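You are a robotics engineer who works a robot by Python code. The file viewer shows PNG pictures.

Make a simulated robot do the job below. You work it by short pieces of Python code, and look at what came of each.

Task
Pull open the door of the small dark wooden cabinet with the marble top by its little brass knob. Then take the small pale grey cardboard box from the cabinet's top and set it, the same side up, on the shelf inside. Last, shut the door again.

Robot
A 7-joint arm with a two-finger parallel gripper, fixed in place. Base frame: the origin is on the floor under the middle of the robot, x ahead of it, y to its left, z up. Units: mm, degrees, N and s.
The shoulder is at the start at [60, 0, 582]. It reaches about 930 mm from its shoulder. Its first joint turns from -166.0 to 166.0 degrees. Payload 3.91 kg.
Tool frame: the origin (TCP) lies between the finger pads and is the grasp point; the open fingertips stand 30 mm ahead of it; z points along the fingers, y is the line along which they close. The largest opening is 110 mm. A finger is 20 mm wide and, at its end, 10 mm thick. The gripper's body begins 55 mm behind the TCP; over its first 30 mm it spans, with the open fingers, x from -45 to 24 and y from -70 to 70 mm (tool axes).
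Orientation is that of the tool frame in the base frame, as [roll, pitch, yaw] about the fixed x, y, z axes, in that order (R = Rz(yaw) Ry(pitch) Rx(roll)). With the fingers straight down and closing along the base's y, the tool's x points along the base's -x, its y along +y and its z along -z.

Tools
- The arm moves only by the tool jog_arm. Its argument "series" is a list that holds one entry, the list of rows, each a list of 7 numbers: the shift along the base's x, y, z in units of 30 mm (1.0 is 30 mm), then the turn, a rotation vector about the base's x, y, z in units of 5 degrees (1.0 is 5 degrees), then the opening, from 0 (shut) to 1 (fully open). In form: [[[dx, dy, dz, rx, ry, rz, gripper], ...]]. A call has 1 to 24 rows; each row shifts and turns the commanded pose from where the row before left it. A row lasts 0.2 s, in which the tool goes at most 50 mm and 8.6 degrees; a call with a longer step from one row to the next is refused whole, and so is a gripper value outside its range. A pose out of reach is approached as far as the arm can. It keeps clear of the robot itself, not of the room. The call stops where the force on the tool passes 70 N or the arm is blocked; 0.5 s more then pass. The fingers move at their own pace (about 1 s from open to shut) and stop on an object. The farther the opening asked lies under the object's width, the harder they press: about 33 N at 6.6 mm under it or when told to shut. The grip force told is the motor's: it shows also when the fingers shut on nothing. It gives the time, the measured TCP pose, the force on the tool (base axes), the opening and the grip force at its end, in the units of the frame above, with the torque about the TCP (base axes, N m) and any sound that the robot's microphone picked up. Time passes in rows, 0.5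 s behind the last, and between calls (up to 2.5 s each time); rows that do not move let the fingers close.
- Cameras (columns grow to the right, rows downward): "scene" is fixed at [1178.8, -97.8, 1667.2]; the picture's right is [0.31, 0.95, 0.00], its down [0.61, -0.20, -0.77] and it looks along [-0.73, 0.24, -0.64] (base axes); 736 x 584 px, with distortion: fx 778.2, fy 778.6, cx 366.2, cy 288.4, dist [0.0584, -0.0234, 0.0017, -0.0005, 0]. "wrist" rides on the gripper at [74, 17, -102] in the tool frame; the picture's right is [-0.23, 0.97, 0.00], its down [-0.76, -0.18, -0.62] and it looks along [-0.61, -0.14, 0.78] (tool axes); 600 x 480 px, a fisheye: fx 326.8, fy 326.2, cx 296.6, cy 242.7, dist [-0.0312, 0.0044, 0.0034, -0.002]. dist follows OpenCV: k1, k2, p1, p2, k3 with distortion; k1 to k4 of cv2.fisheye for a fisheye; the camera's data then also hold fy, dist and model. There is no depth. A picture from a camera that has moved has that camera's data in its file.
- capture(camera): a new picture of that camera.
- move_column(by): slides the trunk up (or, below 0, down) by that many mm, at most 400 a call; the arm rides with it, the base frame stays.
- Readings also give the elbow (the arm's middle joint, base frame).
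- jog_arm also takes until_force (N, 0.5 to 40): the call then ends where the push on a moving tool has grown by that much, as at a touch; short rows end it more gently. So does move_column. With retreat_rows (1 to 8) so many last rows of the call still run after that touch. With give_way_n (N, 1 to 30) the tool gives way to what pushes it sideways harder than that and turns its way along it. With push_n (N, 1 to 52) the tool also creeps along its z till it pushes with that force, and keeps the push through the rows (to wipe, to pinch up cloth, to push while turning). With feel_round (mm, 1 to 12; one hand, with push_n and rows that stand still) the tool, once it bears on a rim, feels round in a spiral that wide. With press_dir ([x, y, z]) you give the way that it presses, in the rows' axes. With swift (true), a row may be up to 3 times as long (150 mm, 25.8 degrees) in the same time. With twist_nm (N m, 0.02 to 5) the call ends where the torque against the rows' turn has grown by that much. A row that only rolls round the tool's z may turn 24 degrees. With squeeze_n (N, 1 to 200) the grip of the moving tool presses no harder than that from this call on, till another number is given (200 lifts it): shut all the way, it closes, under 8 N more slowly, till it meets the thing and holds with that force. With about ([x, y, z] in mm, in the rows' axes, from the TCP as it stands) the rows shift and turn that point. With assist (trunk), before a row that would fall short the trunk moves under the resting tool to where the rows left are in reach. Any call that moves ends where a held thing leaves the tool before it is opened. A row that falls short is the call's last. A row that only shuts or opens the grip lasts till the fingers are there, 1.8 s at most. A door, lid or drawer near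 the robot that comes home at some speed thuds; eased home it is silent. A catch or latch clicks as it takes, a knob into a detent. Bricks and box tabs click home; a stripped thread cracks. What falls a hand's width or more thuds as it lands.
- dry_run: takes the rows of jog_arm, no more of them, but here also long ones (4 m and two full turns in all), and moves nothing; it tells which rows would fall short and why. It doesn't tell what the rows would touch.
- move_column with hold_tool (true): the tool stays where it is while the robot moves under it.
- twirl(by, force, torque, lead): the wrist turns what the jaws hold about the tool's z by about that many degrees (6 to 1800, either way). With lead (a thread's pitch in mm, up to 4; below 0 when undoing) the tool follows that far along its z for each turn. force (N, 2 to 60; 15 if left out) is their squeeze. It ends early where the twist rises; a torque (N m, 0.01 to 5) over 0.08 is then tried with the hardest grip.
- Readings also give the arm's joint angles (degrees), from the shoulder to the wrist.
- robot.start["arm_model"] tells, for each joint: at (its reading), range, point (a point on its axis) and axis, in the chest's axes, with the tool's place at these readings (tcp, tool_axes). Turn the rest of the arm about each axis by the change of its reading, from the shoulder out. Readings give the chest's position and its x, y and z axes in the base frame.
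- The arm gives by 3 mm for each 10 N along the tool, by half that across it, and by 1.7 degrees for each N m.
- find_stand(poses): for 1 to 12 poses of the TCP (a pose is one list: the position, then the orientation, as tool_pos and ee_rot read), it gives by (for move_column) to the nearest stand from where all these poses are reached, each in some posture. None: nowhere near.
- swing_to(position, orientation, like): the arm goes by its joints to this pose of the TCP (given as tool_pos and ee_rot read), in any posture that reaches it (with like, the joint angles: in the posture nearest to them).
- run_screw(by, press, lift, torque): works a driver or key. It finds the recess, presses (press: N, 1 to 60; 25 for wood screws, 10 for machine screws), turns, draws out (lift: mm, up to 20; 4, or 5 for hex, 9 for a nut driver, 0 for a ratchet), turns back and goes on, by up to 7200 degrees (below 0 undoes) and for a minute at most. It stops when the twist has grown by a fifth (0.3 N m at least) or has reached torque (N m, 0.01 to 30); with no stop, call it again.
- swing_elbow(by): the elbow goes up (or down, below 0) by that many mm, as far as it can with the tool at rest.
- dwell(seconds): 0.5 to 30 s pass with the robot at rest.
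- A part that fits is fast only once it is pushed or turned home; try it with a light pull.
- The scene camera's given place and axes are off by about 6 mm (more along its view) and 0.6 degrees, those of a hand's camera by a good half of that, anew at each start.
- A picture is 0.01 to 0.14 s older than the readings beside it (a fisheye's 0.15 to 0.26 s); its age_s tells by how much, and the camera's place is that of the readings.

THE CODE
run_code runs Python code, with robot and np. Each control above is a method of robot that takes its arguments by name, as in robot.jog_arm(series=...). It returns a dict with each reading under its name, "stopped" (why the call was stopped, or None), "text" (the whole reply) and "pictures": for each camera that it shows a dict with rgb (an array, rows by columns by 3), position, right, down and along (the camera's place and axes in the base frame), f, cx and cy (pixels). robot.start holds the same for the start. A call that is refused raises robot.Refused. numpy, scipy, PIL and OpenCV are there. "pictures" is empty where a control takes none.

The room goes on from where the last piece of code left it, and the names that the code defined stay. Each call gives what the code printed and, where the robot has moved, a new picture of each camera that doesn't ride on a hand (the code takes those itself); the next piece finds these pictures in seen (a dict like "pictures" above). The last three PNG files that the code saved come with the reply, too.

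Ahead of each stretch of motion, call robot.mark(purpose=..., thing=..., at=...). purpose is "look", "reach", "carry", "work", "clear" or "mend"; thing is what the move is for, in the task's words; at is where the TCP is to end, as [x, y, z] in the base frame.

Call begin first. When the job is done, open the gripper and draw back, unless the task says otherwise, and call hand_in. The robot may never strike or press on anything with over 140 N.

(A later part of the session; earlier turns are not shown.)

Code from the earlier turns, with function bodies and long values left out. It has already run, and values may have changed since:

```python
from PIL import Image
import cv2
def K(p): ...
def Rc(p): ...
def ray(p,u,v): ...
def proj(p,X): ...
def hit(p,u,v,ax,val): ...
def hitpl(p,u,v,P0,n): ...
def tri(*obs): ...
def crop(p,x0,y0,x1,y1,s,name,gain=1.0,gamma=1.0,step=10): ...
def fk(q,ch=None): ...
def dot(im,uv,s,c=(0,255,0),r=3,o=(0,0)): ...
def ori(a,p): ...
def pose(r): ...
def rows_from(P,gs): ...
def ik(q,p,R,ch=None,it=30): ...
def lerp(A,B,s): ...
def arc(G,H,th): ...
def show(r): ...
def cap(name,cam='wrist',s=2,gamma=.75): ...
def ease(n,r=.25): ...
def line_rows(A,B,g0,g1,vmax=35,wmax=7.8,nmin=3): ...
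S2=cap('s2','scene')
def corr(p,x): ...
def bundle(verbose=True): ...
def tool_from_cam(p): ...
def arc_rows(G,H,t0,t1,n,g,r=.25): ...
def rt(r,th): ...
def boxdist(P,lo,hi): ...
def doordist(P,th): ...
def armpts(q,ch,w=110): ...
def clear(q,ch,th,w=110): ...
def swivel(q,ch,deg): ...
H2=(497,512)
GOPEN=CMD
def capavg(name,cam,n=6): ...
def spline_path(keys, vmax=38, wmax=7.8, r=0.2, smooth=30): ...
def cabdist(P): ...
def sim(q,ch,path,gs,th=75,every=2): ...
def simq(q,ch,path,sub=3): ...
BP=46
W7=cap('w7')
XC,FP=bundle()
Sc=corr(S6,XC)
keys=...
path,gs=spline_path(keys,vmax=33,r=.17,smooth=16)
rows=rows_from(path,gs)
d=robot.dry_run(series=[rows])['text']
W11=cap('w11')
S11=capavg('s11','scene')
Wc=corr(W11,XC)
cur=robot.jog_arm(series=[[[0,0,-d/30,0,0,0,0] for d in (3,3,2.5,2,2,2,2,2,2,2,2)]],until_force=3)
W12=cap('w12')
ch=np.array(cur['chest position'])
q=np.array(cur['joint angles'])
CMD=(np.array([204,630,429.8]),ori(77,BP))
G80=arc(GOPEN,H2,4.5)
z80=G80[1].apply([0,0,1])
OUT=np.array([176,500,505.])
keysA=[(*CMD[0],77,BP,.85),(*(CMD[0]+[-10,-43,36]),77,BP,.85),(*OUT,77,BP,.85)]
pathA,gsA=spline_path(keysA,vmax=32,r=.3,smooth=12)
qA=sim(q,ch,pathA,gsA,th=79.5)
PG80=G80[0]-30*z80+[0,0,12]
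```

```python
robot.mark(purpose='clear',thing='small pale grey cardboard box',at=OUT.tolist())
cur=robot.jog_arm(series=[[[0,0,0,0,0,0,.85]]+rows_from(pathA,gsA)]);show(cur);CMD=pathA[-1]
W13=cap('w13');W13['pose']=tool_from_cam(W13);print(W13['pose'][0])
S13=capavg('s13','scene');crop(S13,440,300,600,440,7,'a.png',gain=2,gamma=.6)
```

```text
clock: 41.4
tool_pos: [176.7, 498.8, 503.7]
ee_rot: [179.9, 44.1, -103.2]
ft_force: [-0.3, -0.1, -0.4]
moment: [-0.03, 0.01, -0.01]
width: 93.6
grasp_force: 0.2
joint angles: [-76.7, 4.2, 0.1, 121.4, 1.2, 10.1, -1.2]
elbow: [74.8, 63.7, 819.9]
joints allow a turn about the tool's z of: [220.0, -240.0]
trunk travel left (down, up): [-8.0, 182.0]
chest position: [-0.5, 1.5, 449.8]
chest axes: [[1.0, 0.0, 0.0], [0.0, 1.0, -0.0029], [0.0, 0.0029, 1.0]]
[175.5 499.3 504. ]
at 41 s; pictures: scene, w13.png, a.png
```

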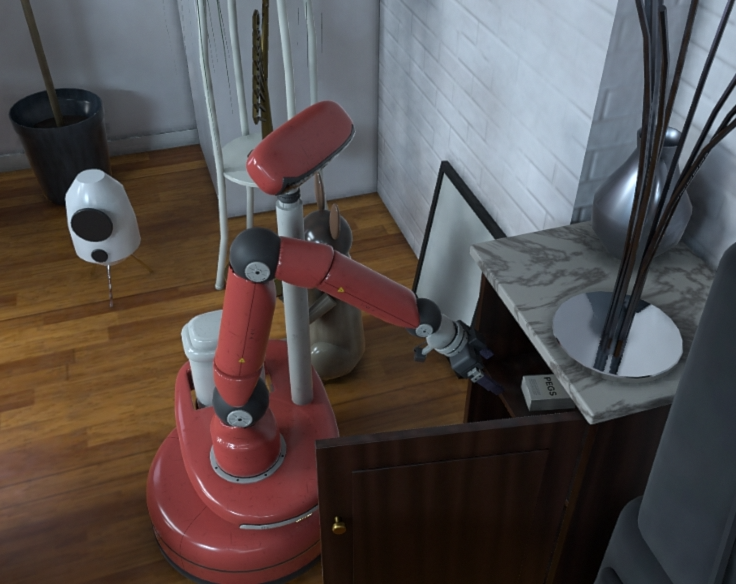

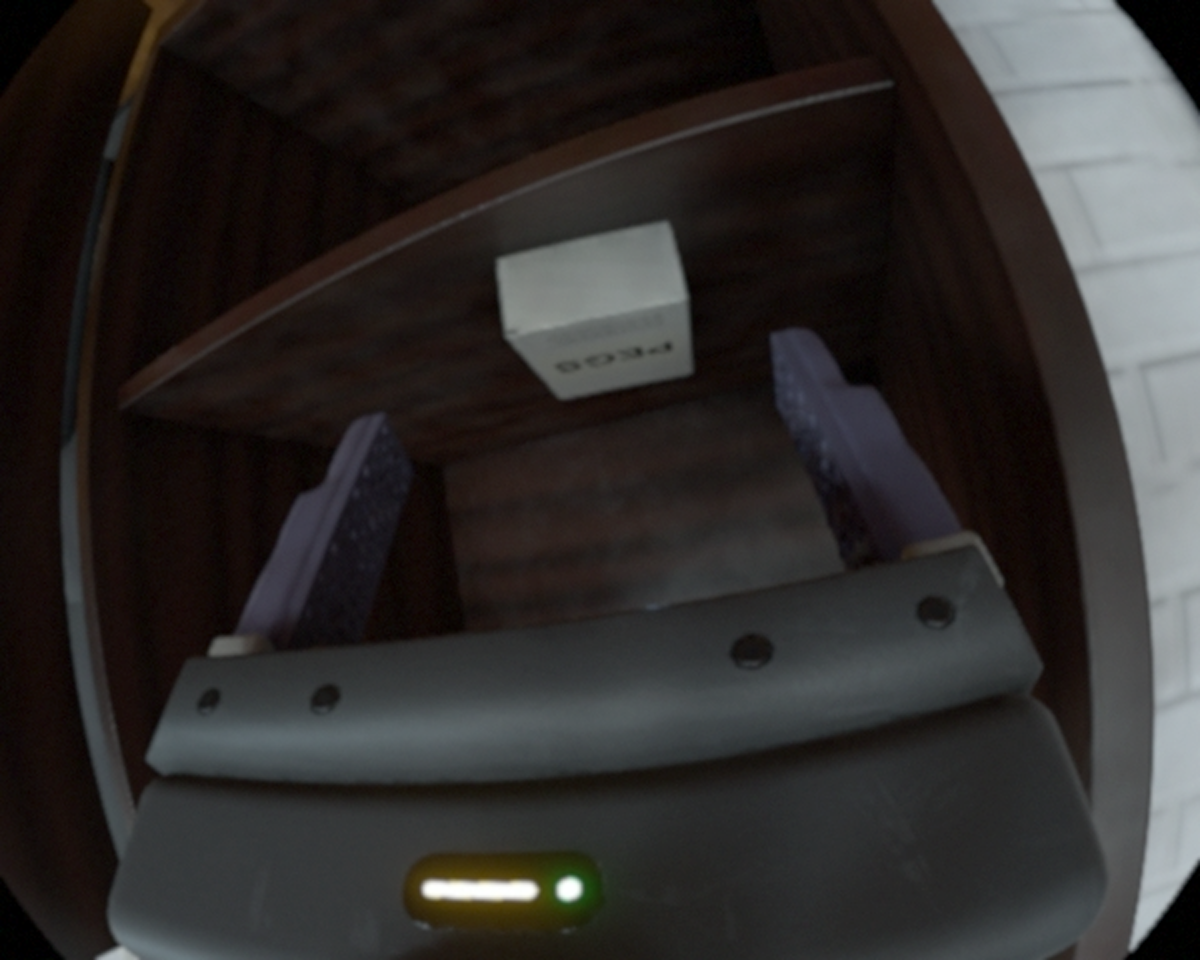

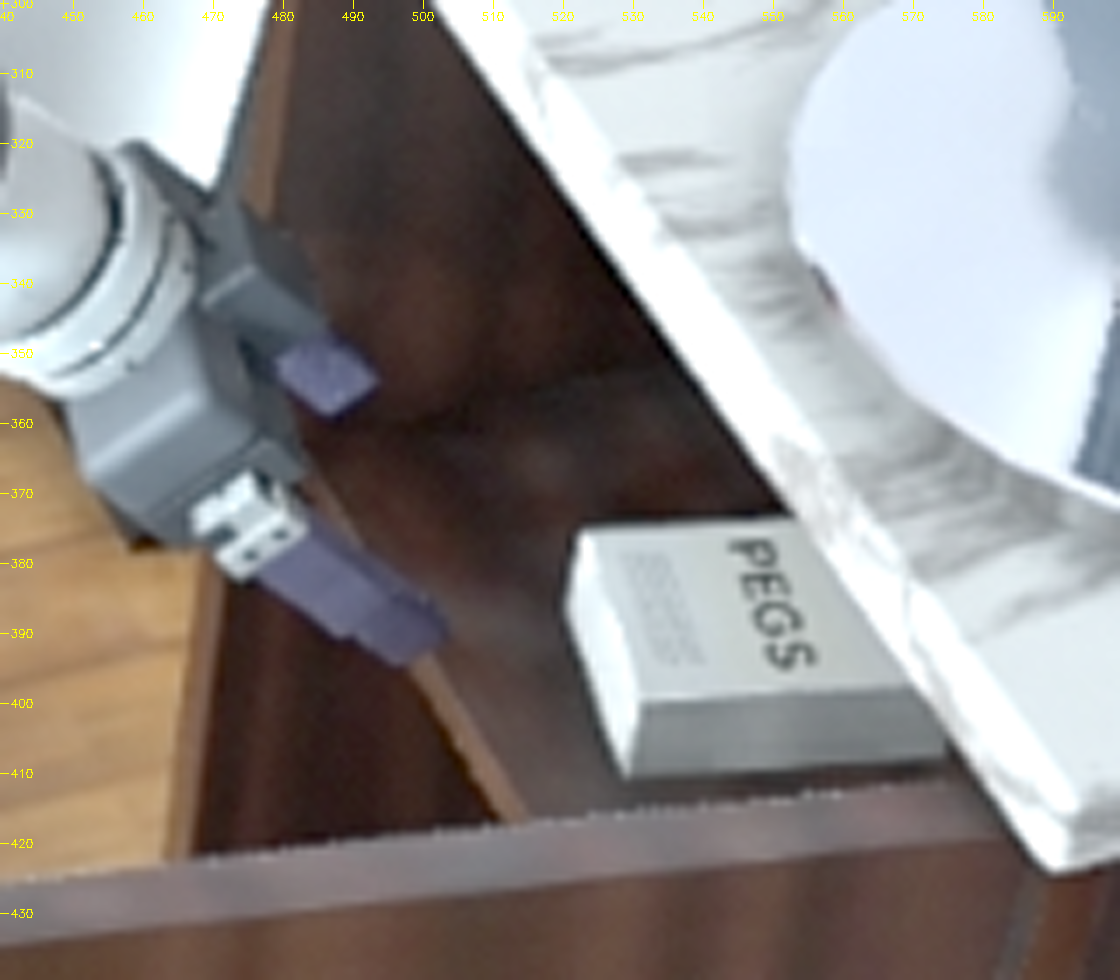

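```python
ch=np.array(cur['chest position']);q=np.array(cur['joint angles'])
CP=51;KN=np.array([442.2,100.6,499.]);RK=ori(169.5,CP);zk=RK.apply([0,0,1]);GK=(KN-20.5*zk+1.0*RK.apply([1,0,0]),RK);PGK=GK[0]-34*zk+[0,0,10]
keysB=[(*OUT,77,BP,.85),(175,410,605,77,BP,.75),(228,322,735,84,BP,.6),(320,232,787,94,BP+3,.5),(487,72,783,113,60,.5),(515,68,665,133,62,.5),(497,84,595,154,57,.5),(*PGK,167,CP+1,.5)]
pathB,gsB=spline_path(keysB,vmax=47,wmax=8.2,r=.12,smooth=25);print(len(gsB));qB=sim(q,ch,pathB,gsB,th=79.5,every=1)
rowsB=rows_from(pathB,gsB)
if len(rowsB)<=24: print(robot.dry_run(series=[rowsB])['text'])
pc=[pathB[-1],GK]+[arc(GK,H2,-t) for t in np.linspace(4,79.5,20)]
Q,em=simq(qB,ch,pc);print(em)
for x,th in list(zip(Q[2:],79.5-np.linspace(4,79.5,20)))[1::2]: print(round(th),x,clear(x,ch,th,24))
print(robot.dry_run(series=[rows_from(pathB[:-1:2]+pc[:2]+pc[3::2],[.5]*30)])['text'])
```

```text
24
0 [176. 495. 511.] [-77.   3.   0. 121.   1.  12.  -2.] dq 1 e 0.0 elb [ 73.  57. 822.] door body 230 cab body 43
1 [176. 479. 529.] [-76.  -0.   0. 122.   3.  14.  -3.] dq 3 e 0.0 elb [ 68.  35. 825.] door body 227 cab fing 54
2 [175. 452. 559.] [-76.  -6.  -1. 123.   4.  20.  -5.] dq 5 e 0.0 elb [ 59.  -2. 826.] door body 223 cab fing 64
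3 [176. 421. 593.] [-76. -12.  -2. 122.   5.  26.  -7.] dq 6 e 0.0 elb [ 50. -42. 824.] door body 216 cab body 78
4 [185. 394. 629.] [-77. -17.  -6. 120.   7.  33. -12.] dq 7 e 0.0 elb [ 46. -73. 819.] door body 202 cab fing 93
5 [200. 369. 666.] [-78. -20. -10. 116.   9.  41. -18.] dq 7 e 0.0 elb [ 46. -94. 814.] door body 182 cab fing 97
6 [215. 344. 702.] [-79. -22. -15. 112.  10.  49. -23.] dq 7 e 0.0 elb [  48. -109.  810.] door body 163 cab fing 119
7 [234. 318. 734.] [-80. -24. -20. 106.  11.  56. -28.] dq 7 e 0.0 elb [  52. -118.  807.] door body 146 cab fing 148
8 [263. 288. 754.] [-82. -24. -27. 101.  13.  64. -36.] dq 7 e 0.0 elb [  61. -120.  807.] door body 126 cab fing 180
9 [293. 258. 772.] [-85. -23. -36.  95.  15.  73. -44.] dq 8 e 0.0 elb [  71. -116.  808.] door body 113 cab fing 213
10 [325. 227. 784.] [-88. -20. -46.  88.  17.  81. -52.] dq 9 e 0.0 elb [  83. -106.  811.] door fing 89 cab fing 244
11 [358. 195. 786.] [-93. -17. -59.  82.  20.  89. -62.] dq 13 e 0.0 elb [ 97. -88. 814.] door fing 65 cab fing 274
12 [392. 163. 785.] [-105.  -13.  -80.   75.   23.   98.  -73.] dq 21 e 0.0 elb [116. -64. 817.] door fing 55 cab fing 303
13 [425. 131. 784.] [-124.  -19.  -96.   67.   15.  103.  -74.] dq 19 e 0.0 elb [161. -81. 803.] door fing 58 cab fing 333
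14 [458. 100. 783.] [-136.  -26. -102.   57.    6.  110.  -76.] dq 11 e 0.0 elb [208. -92. 783.] door fing 52 cab fing 364
15 [489.  74. 764.] [-143.  -32. -104.   51.   -1.  115.  -82.] dq 7 e 0.01 elb [245. -95. 763.] door fing 44 cab fing 384
16 [502.  70. 720.] [-142.  -35. -104.   56.   -5.  113.  -91.] dq 8 e 0.0 elb [ 256. -106.  753.] door fing 32 cab fing 386
17 [511.  69. 676.] [-142.  -38. -103.   62.   -9.  111.  -98.] dq 7 e 0.0 elb [ 268. -116.  741.] door fing 43 cab fing 386
18 [509.  73. 643.] [-142.  -40. -102.   66.  -11.  110. -105.] dq 6 e 0.0 elb [ 278. -124.  730.] door fing 43 cab body 376
19 [503.  79. 617.] [-142.  -43. -101.   70.  -12.  110. -110.] dq 5 e 0.0 elb [ 288. -129.  720.] door fing 39 cab body 364
20 [494.  85. 591.] [-143.  -45. -101.   73.  -14.  110. -114.] dq 4 e 0.0 elb [ 299. -132.  709.] door fing 33 cab body 353
21 [485.  90. 569.] [-144.  -47. -100.   77.  -15.  111. -118.] dq 3 e 0.0 elb [ 308. -134.  698.] door fing 26 cab body 347
22 [479.  93. 555.] [-145.  -49. -100.   78.  -16.  111. -120.] dq 2 e 0.0 elb [ 315. -135.  691.] door fing 22 cab body 344
23 [477.  94. 551.] [-145.  -49. -100.   79.  -16.  111. -121.] dq 0 e 0.0 elb [ 317. -135.  689.] door fing 20 cab body 344
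every row is in reach
4.065731580789678e-06
72 [-133.1  -44.6  -94.8  100.9  -10.2   95.9 -115.8] {'upper': 187, 'fore': 83, 'wrist': 54, 'body': 25, 'cam': 133, 'fing': 0}
64 [-123.4  -39.   -87.8  112.6   -3.1   86.  -110.8] {'upper': 184, 'fore': 98, 'wrist': 54, 'body': 25, 'cam': 133, 'fing': 0}
56 [-113.5  -34.6  -77.7  122.6    4.    76.6 -105.3] {'upper': 168, 'fore': 108, 'wrist': 54, 'body': 25, 'cam': 133, 'fing': 0}
48 [-105.1  -32.5  -65.2  130.6   10.6   67.2  -97.5] {'upper': 164, 'fore': 111, 'wrist': 54, 'body': 26, 'cam': 133, 'fing': 0}
40 [-100.5  -31.3  -52.8  136.4   16.5   56.9  -87.6] {'upper': 179, 'fore': 111, 'wrist': 54, 'body': 26, 'cam': 134, 'fing': 0}
32 [-99.1 -28.6 -41.8 139.5  22.2  46.2 -77. ] {'upper': 215, 'fore': 111, 'wrist': 54, 'body': 26, 'cam': 134, 'fing': 1}
24 [-99.1 -23.5 -31.9 139.5  27.   36.1 -66. ] {'upper': 264, 'fore': 111, 'wrist': 55, 'body': 26, 'cam': 134, 'fing': 1}
16 [-98.2 -16.4 -22.8 136.3  28.9  27.7 -53.5] {'upper': 321, 'fore': 112, 'wrist': 55, 'body': 27, 'cam': 134, 'fing': 1}
8 [-94.7  -8.4 -13.1 130.5  23.8  21.8 -36.2] {'upper': 381, 'fore': 112, 'wrist': 55, 'body': 27, 'cam': 135, 'fing': 1}
0 [-91.5  -0.3  -5.3 122.3   7.2  19.2  -9.8] {'upper': 417, 'fore': 112, 'wrist': 55, 'body': 27, 'cam': 135, 'fing': 2}
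every row is in reach
at 41 s; pictures: scene
```

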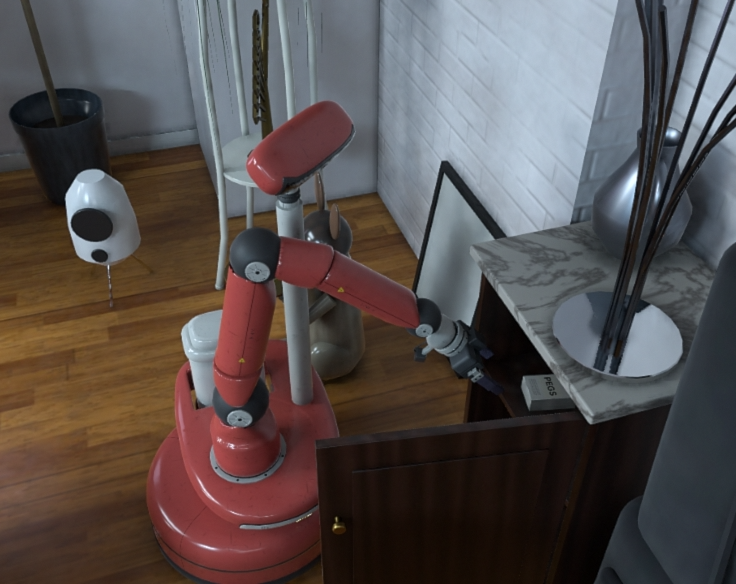

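```python
keysB=[(*OUT,77,BP,.85),(175,410,605,77,BP,.75),(228,322,735,82,BP,.6),(320,232,787,90,BP+2,.5),(487,72,783,108,58,.5),(515,68,665,131,62,.5),(497,84,595,153,57,.5),(*PGK,166,CP+1,.5)]
pathB,gsB=spline_path(keysB,vmax=48,wmax=8.3,r=.12,smooth=25);Q,em=simq(q,ch,pathB);print(len(gsB),em,Q[:,5].max(),abs(np.diff(Q,axis=0)).max(),Q[-1],[min(clear(x,ch,79.5,56).values()) for x in Q])
rowsB=rows_from(pathB,gsB);d=robot.dry_run(series=[rowsB])['text'];print(d);assert 'every row' in d
robot.mark(purpose='reach',thing='little brass knob of the cabinet door',at=GK[0].round(1).tolist())
cur=robot.jog_arm(series=[rowsB]);show(cur);CMD=pathB[-1];print(CMD[0])
W14=cap('w14');W14['pose']=tool_from_cam(W14);print(W14['pose'][0],proj(corr(W14,XC),KN))
crop(W14,190,110,400,280,5,'a.png',gamma=.65)
```

```text
24 4.973310492530421e-05 112.28472616295052 21.024241719635924 [-144.5  -49.6  -99.5   79.2  -16.4  111.1 -119.7] [231, 230, 227, 222, 215, 200, 181, 162, 145, 124, 108, 82, 60, 55, 57, 50, 38, 34, 43, 42, 38, 32, 25, 21, 19]
every row is in reach
clock: 47.3
tool_pos: [478.7, 92.8, 550.1]
ee_rot: [179.8, 38.1, -14.1]
ft_force: [-0.1, -0.2, 0.0]
moment: [0.0, -0.02, 0.0]
width: 55.1
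grasp_force: 0.0
joint angles: [-143.8, -51.9, -96.4, 79.6, -18.3, 111.5, -117.3]
elbow: [322.3, -145.6, 682.6]
joints allow a turn about the tool's z of: [310.0, -60.0]
trunk travel left (down, up): [-8.0, 182.0]
chest position: [2.0, -0.7, 453.0]
chest axes: [[1.0, 0.0, -0.0028], [0.0, 1.0, -0.0006], [0.0028, 0.0006, 1.0]]
[476.7  94.2 550.7]
[479.8  91.8 549.8] [[290.7 169.1]]
at 47 s; pictures: scene, w14.png, a.png
```

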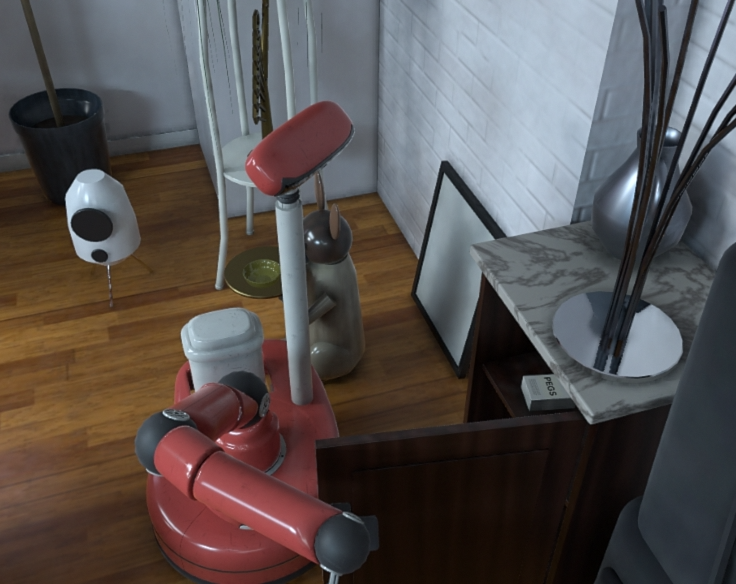

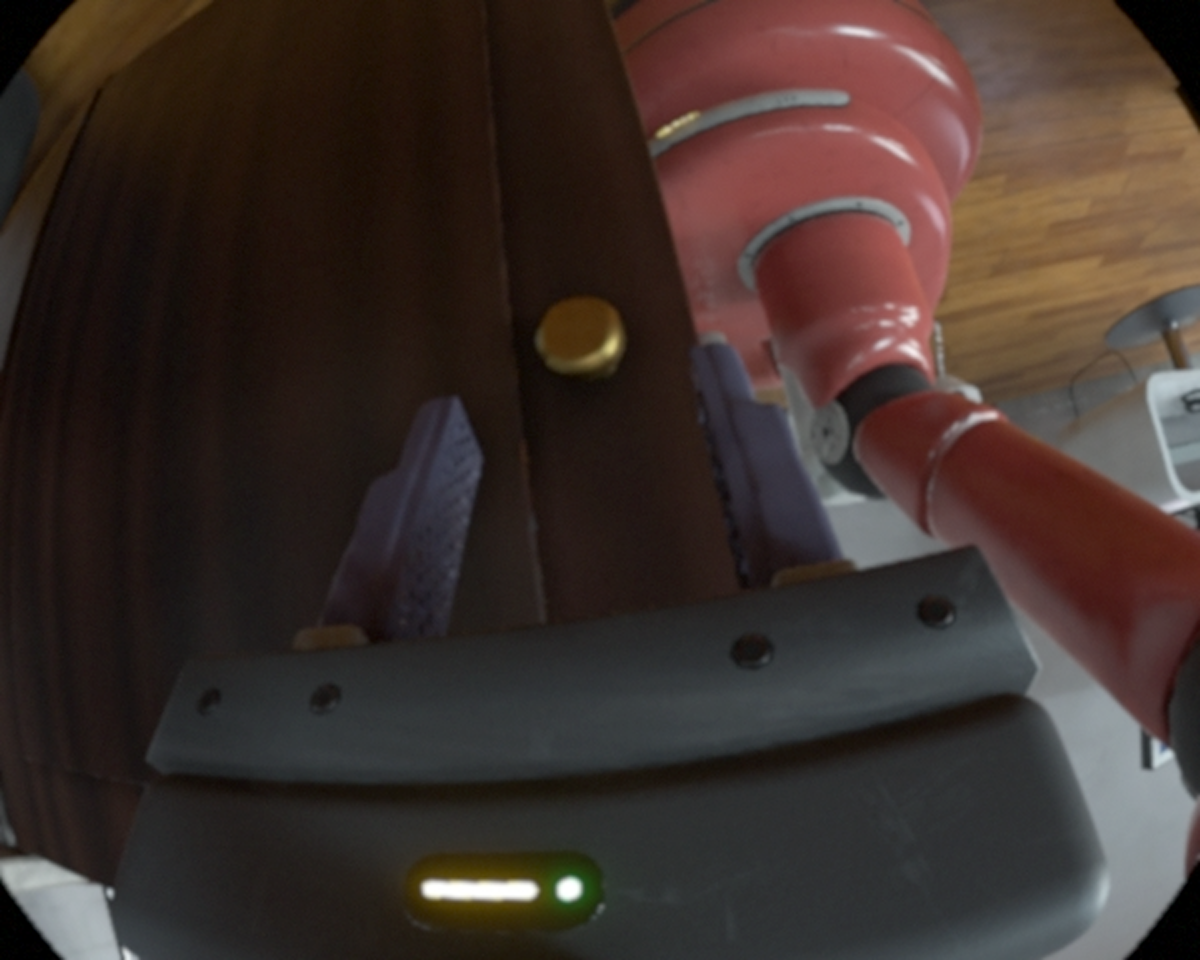

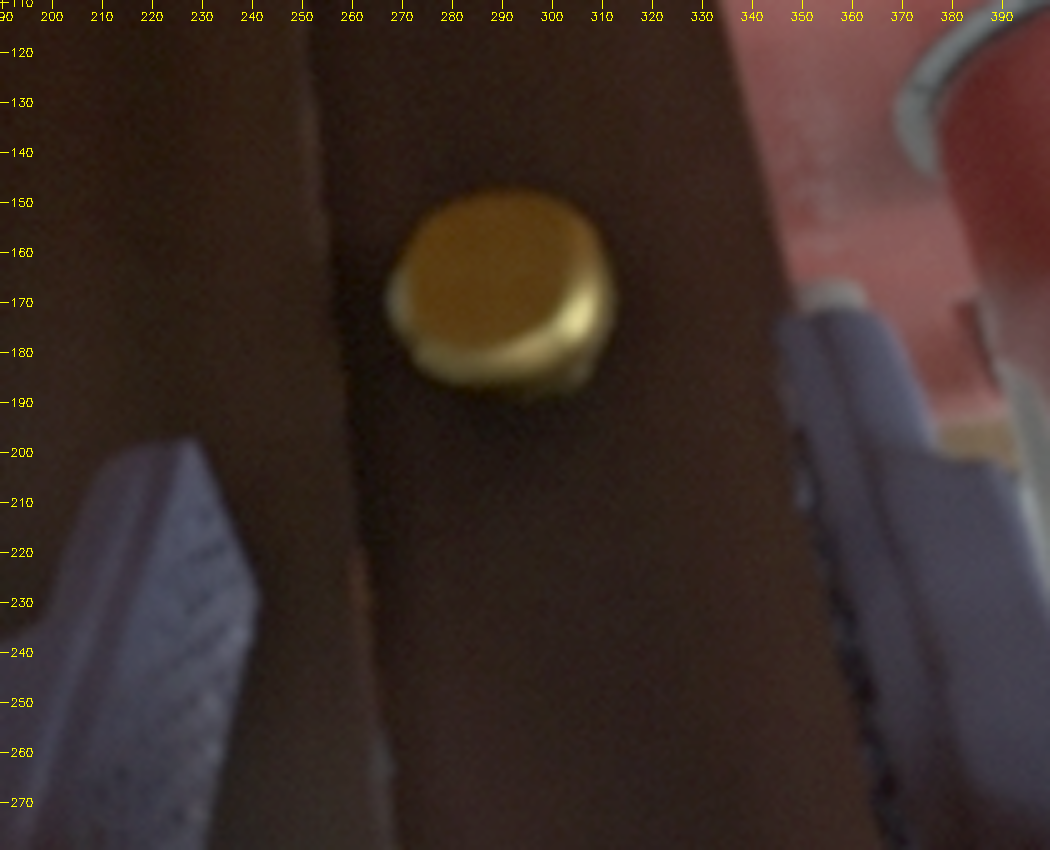

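```python
T=(CMD[0]+GK[0]-[477.6,93.0,550.2],RK)
cur=robot.jog_arm(series=[line_rows(CMD,T,.5,.36,vmax=10)+[[0,0,0,0,0,0,0]]],squeeze_n=25);show(cur);CMD=T;print(GK[0])
W15=cap('w15');W15['pose']=tool_from_cam(W15);print(W15['pose'][0])
```

```text
clock: 50.0
tool_pos: [455.0, 98.1, 513.3]
ee_rot: [-179.9, 39.1, -10.6]
ft_force: [0.1, -2.2, -0.3]
moment: [0.0, -0.03, -0.01]
width: 23.5
grasp_force: 22.4
joint angles: [-141.7, -53.6, -95.5, 88.2, -19.7, 106.7, -118.2]
elbow: [320.6, -157.6, 672.8]
joints allow a turn about the tool's z of: [320.0, -70.0]
trunk travel left (down, up): [-8.0, 182.0]
chest position: [2.0, -0.8, 453.0]
chest axes: [[1.0, -0.0001, -0.0028], [0.0001, 1.0, -0.0004], [0.0028, 0.0004, 1.0]]
[455.6  98.1 514.3]
[454.4  98.1 513.9]
at 50 s; pictures: scene, w15.png
```

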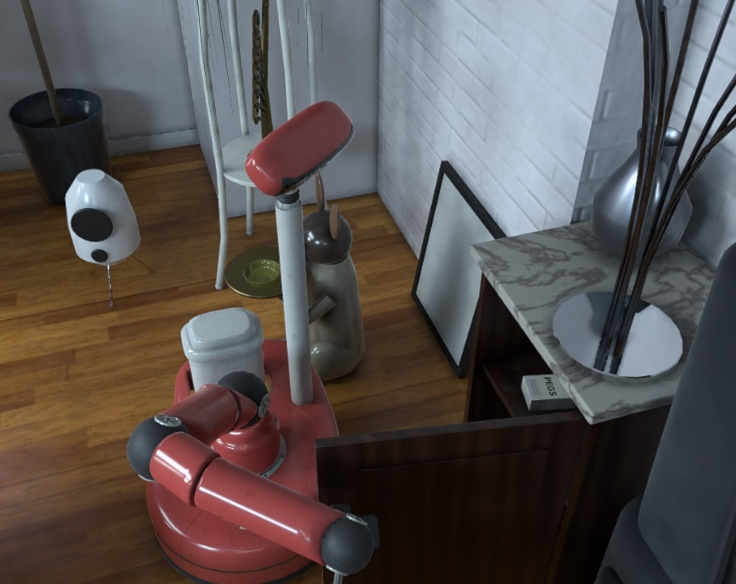

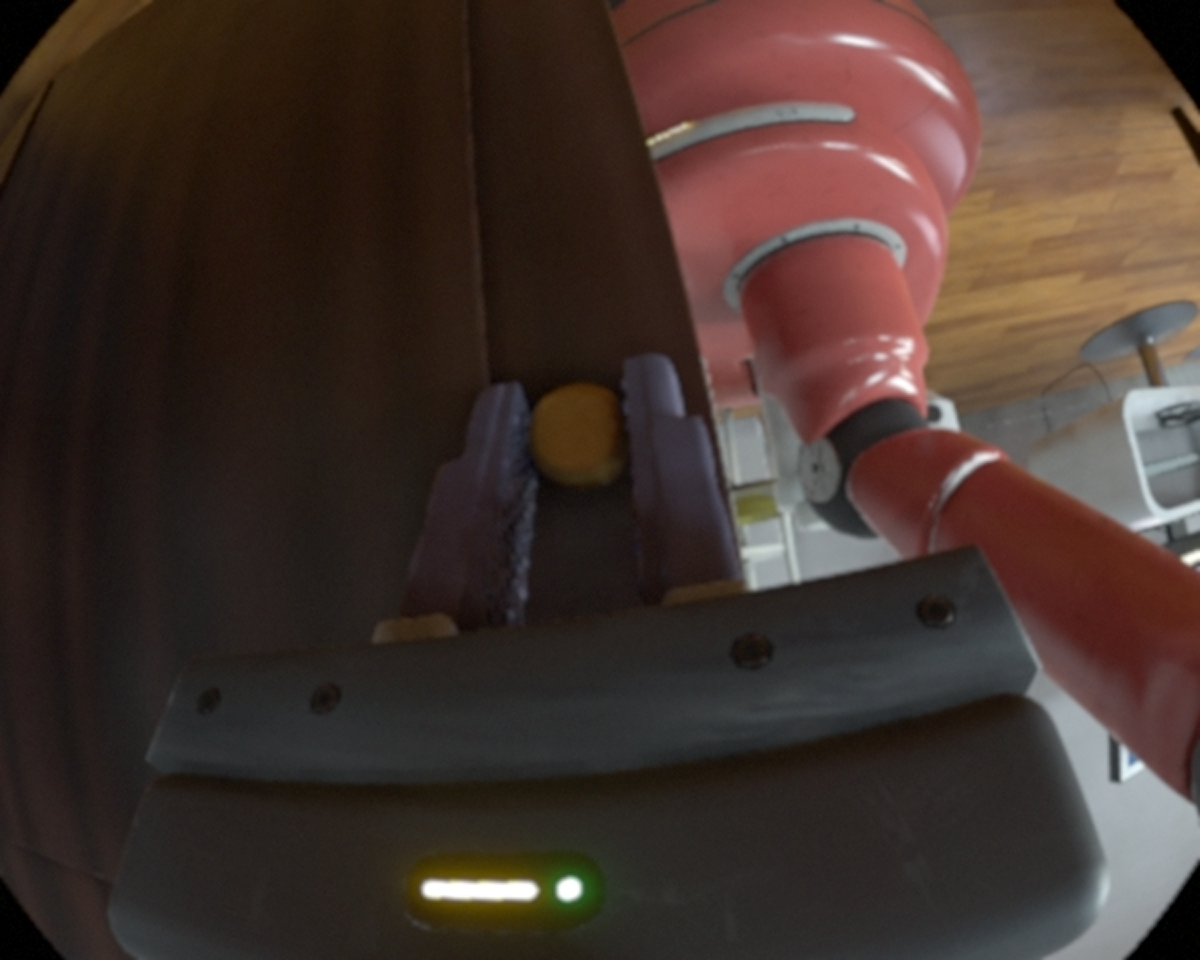

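```python
H3=(497.7,512);print(CMD[0],arc(CMD,H3,-79.5)[0])
rows=arc_rows(CMD,H3,0,-77,24,0,.3);d=robot.dry_run(series=[rows])['text'];print(d);assert 'every row' in d
robot.mark(purpose='work',thing='cabinet door, shut by its knob',at=arc(CMD,H3,-79.5)[0].round(1).tolist())
cur=robot.jog_arm(series=[rows]);show(cur);CMD=arc(CMD,H3,-77);print(CMD[0],rt(cur,2.5))
W16=cap('w16')
```

```text
[454.7  99.3 514.8] [ 84.1 479.  514.8]
every row is in reach
clock: 55.9
tool_pos: [87.1, 461.1, 514.1]
ee_rot: [-179.9, 38.9, -87.6]
ft_force: [2.8, 1.5, -4.1]
moment: [-0.08, 0.04, 0.1]
width: 23.5
grasp_force: 22.7
joint angles: [-94.6, -2.7, -9.8, 125.2, 13.5, 19.2, -18.9]
elbow: [65.0, 19.1, 826.2]
joints allow a turn about the tool's z of: [190.0, -180.0]
trunk travel left (down, up): [-8.0, 182.0]
chest position: [-1.3, 0.6, 452.2]
chest axes: [[1.0, -0.0001, 0.0], [0.0001, 1.0, -0.0033], [0.0, 0.0033, 1.0]]
[ 85.9 461.  514.8] {'radial_out': np.float64(-2.8627641014772056), 'opening': np.float64(-1.376438047749846), 'z': np.float64(-4.1)}
at 56 s; pictures: scene, w16.png
```

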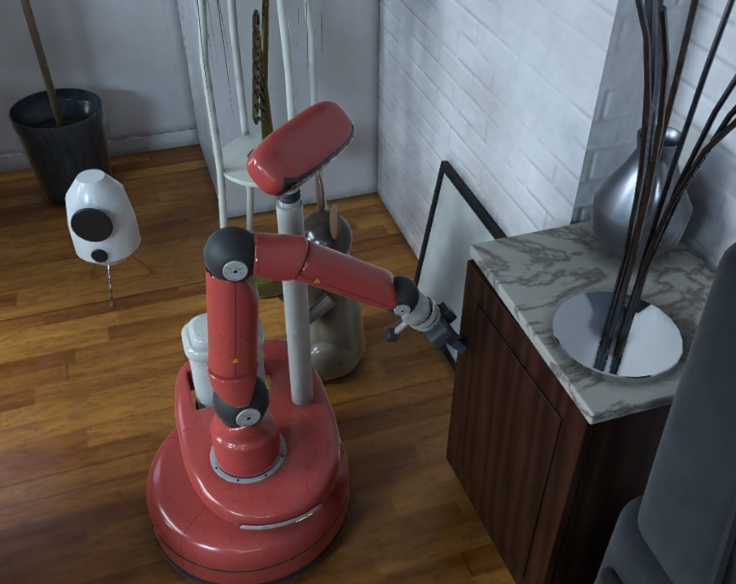

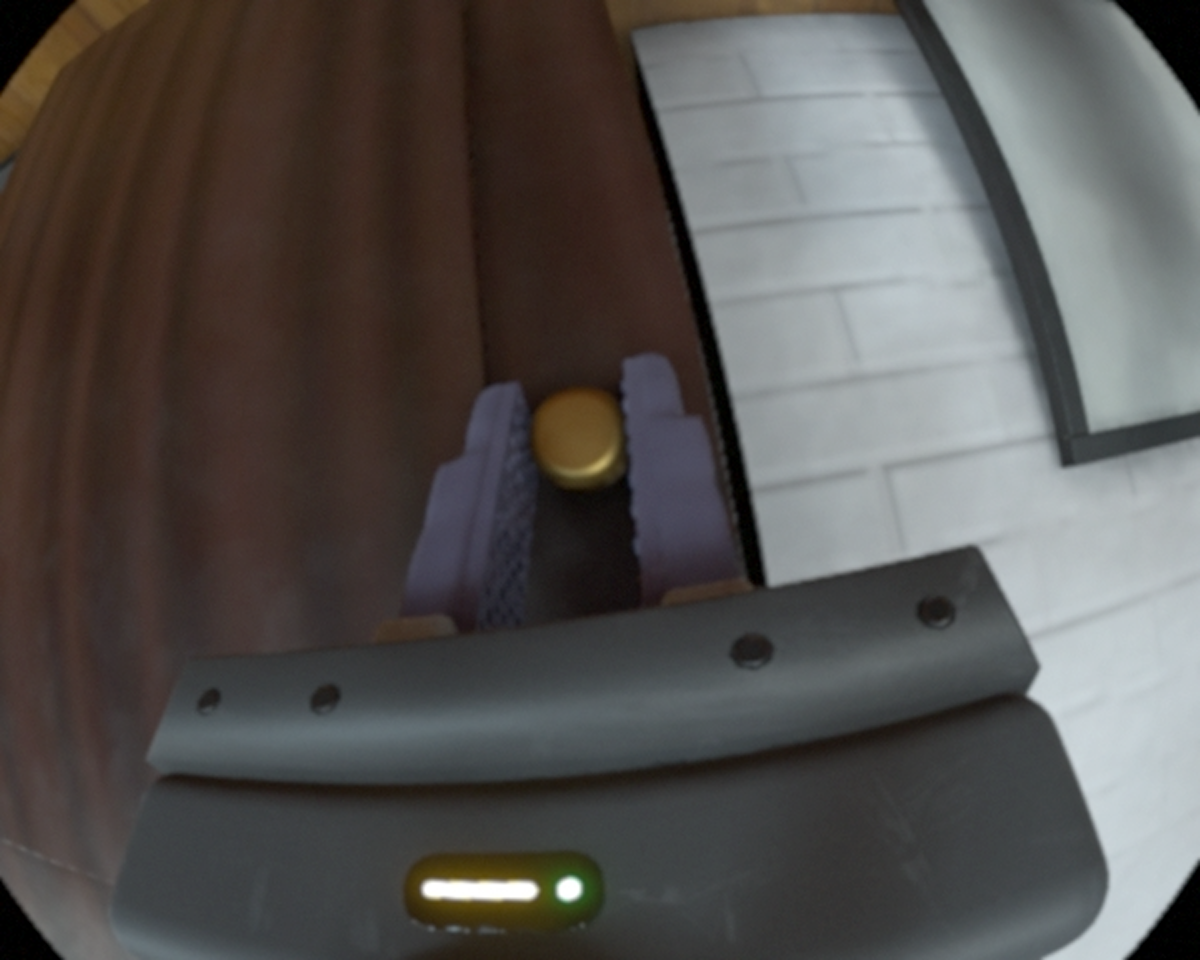

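```python
ths=np.cumsum([0,.5,.5,.4,.35,.3,.25,.25,.25,.25,.25,.25,.25])
rows=rows_from([arc(CMD,H3,-t) for t in ths],[0]*20);rows[0][0]+=.5/30;rows[0][2]-=.8/30
cur=robot.jog_arm(series=[rows],until_force=7);show(cur)
S17=capavg('s17','scene')
a=np.hstack([S2['rgb'][240:480,440:500],S17['rgb'][240:480,440:500]]);crop({'rgb':a},0,0,120,240,5,'a.png',gamma=.7)
```

```text
clock: 58.3
tool_pos: [84.2, 478.9, 512.8]
ee_rot: [-179.8, 38.6, -90.3]
ft_force: [0.8, -3.6, 0.4]
moment: [-0.06, -0.2, -0.17]
width: 23.5
grasp_force: 22.8
joint angles: [-94.3, -0.1, -8.2, 122.3, 6.4, 19.2, -8.9]
elbow: [59.9, 35.8, 827.5]
joints allow a turn about the tool's z of: [180.0, -160.0]
trunk travel left (down, up): [-7.0, 183.0]
chest position: [-1.4, 0.2, 452.3]
chest axes: [[1.0, -0.0001, 0.0002], [0.0001, 1.0, -0.0026], [-0.0002, 0.0026, 1.0]]
heard: click
stopped in row 10: the force on the tool changed by as much as was asked; the commanded pose now lies on the row's line, as far along as the tool got
at 58 s; pictures: scene, a.png
```

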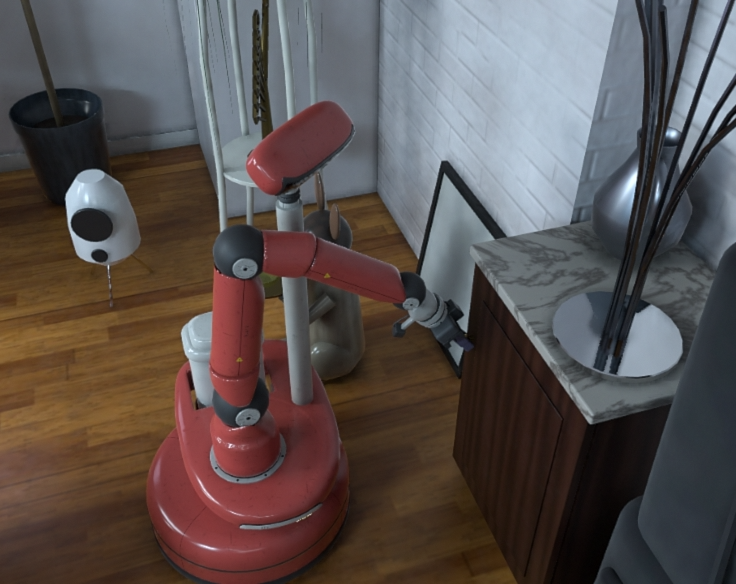

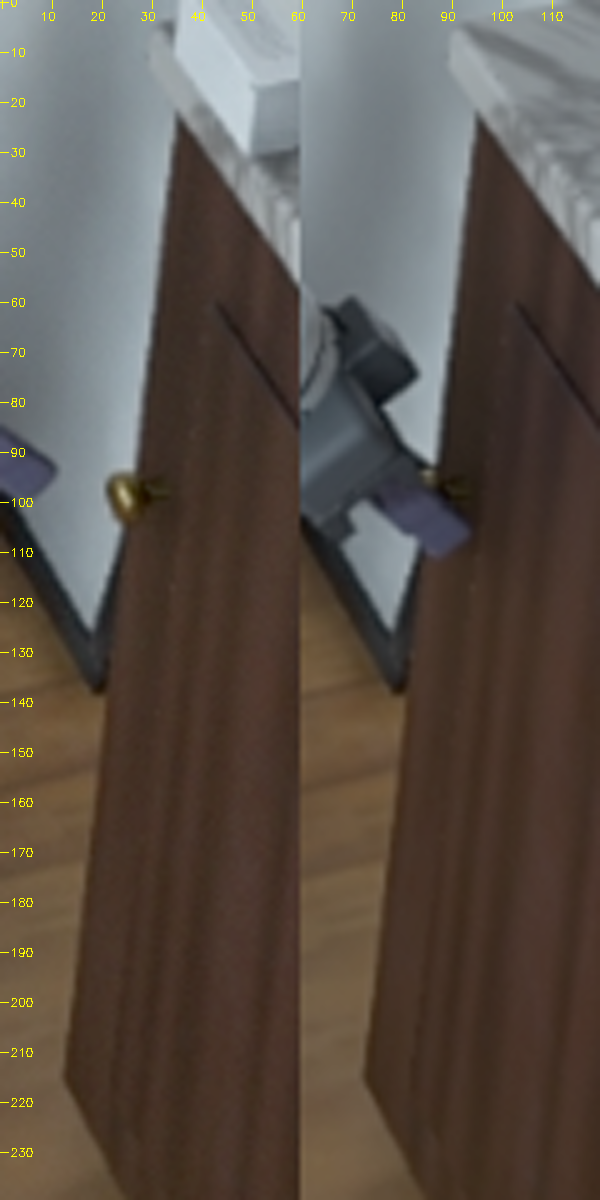

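```python
A=pose(cur);B=(A[0]+[0,-100,105],A[1])
rows=[[0,0,0,0,0,0,.42]]+line_rows(A,B,.42,1,vmax=28);print(robot.dry_run(series=[rows])['text'])
robot.mark(purpose='clear',thing='little brass knob of the cabinet door',at=B[0].round(1).tolist())
cur=robot.jog_arm(series=[rows]);show(cur)
W18=cap('w18');S18=capavg('s18','scene');print(proj(corr(W18,XC),FP['knob'])*2)
df=np.clip(abs(S18['rgb']-S2['rgb'].astype(float))*4,0,255).astype(np.uint8);Image.fromarray(cv2.resize(df,None,fx=1.6,fy=1.6)).save('a.png')
a=np.hstack([S2['rgb'][280:380,440:500],S18['rgb'][280:380,440:500]]);crop({'rgb':a},0,0,120,100,9,'b.png',gamma=.7)
```

```text
every row is in reach
clock: 61.3
tool_pos: [85.4, 377.5, 617.6]
ee_rot: [180.0, 39.3, -90.7]
ft_force: [0.0, 0.1, -0.4]
moment: [0.01, -0.04, -0.01]
width: 110.0
grasp_force: 0.1
joint angles: [-91.1, -20.7, -4.7, 123.3, 0.6, 38.0, -3.5]
elbow: [64.9, -98.1, 817.0]
joints allow a turn about the tool's z of: [210.0, -210.0]
trunk travel left (down, up): [-7.0, 183.0]
chest position: [0.1, 0.9, 450.9]
chest axes: [[1.0, 0.0, 0.0003], [0.0, 1.0, -0.0017], [-0.0003, 0.0017, 1.0]]
[[596.8 265.9]]
at 61 s; pictures: scene, w18.png, a.png, b.png
```

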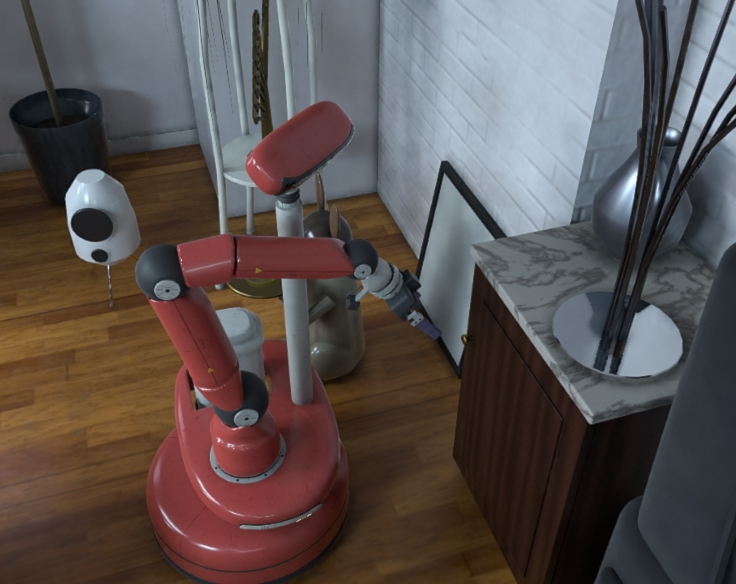

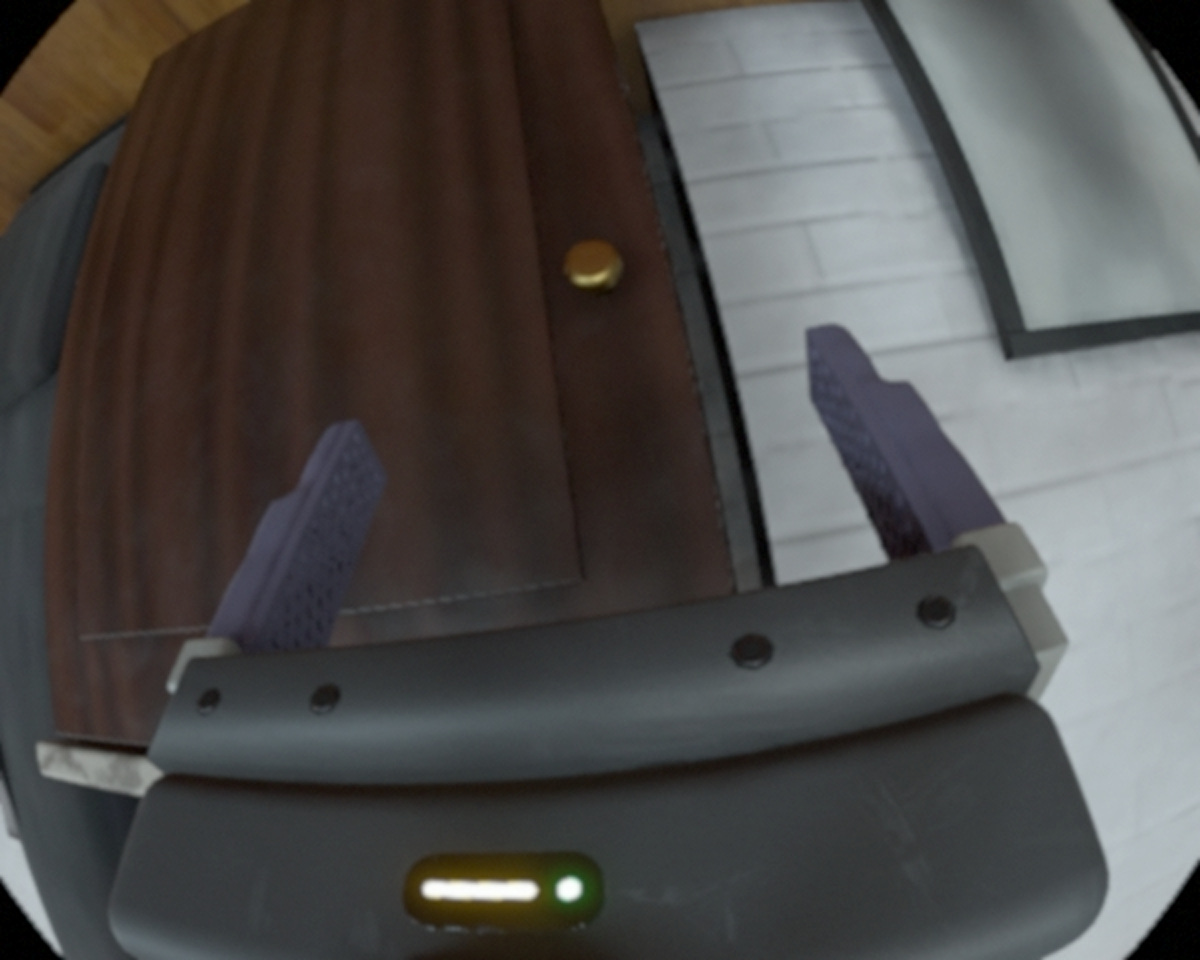

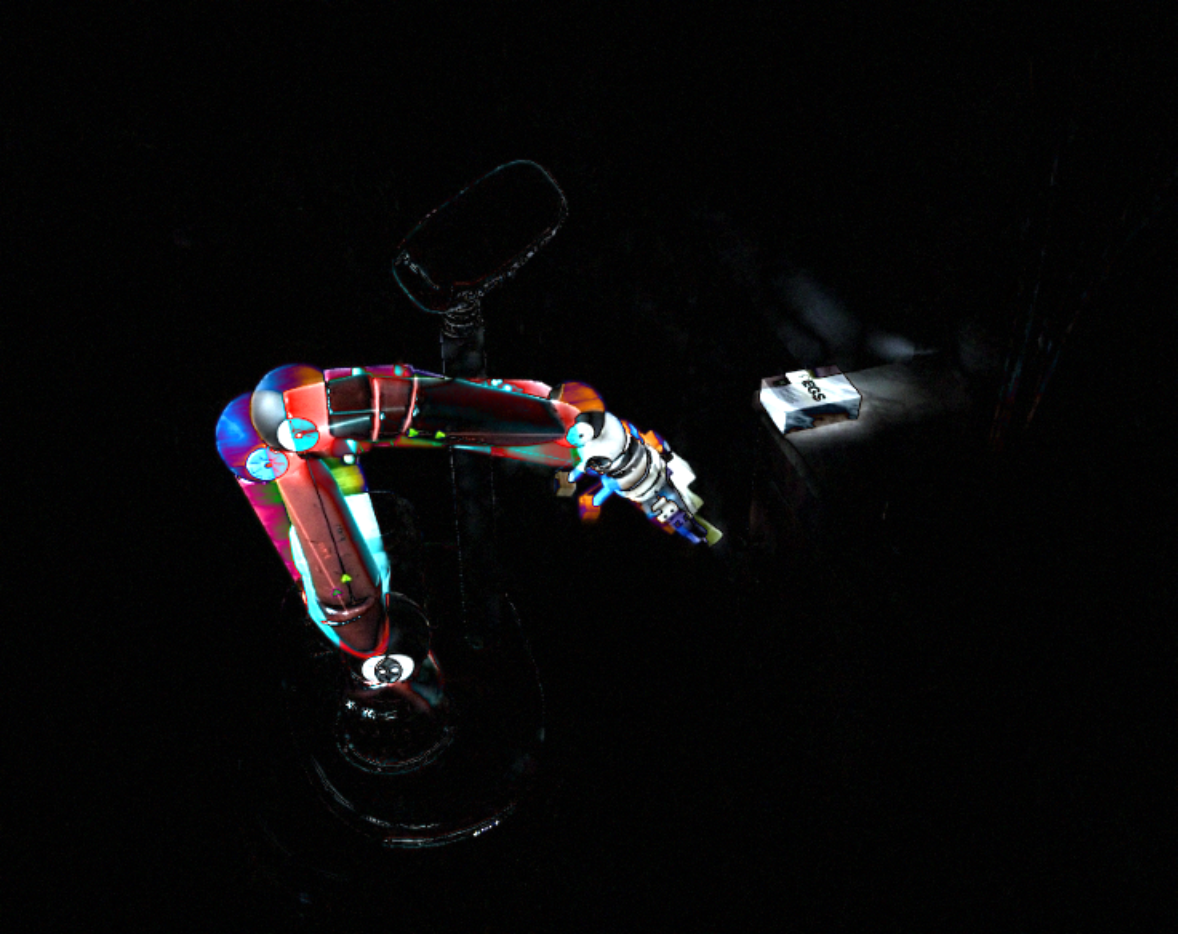

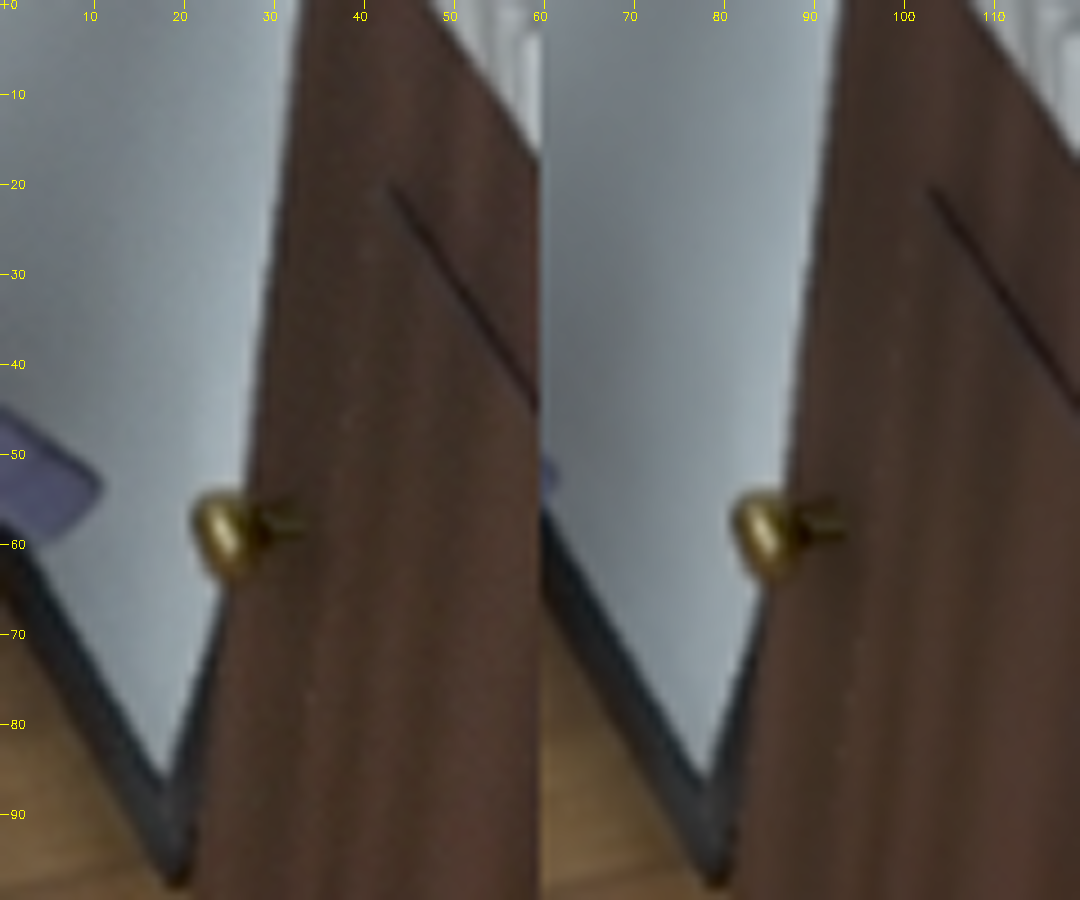

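Request:
hand_in()

```text
Handed in.
```

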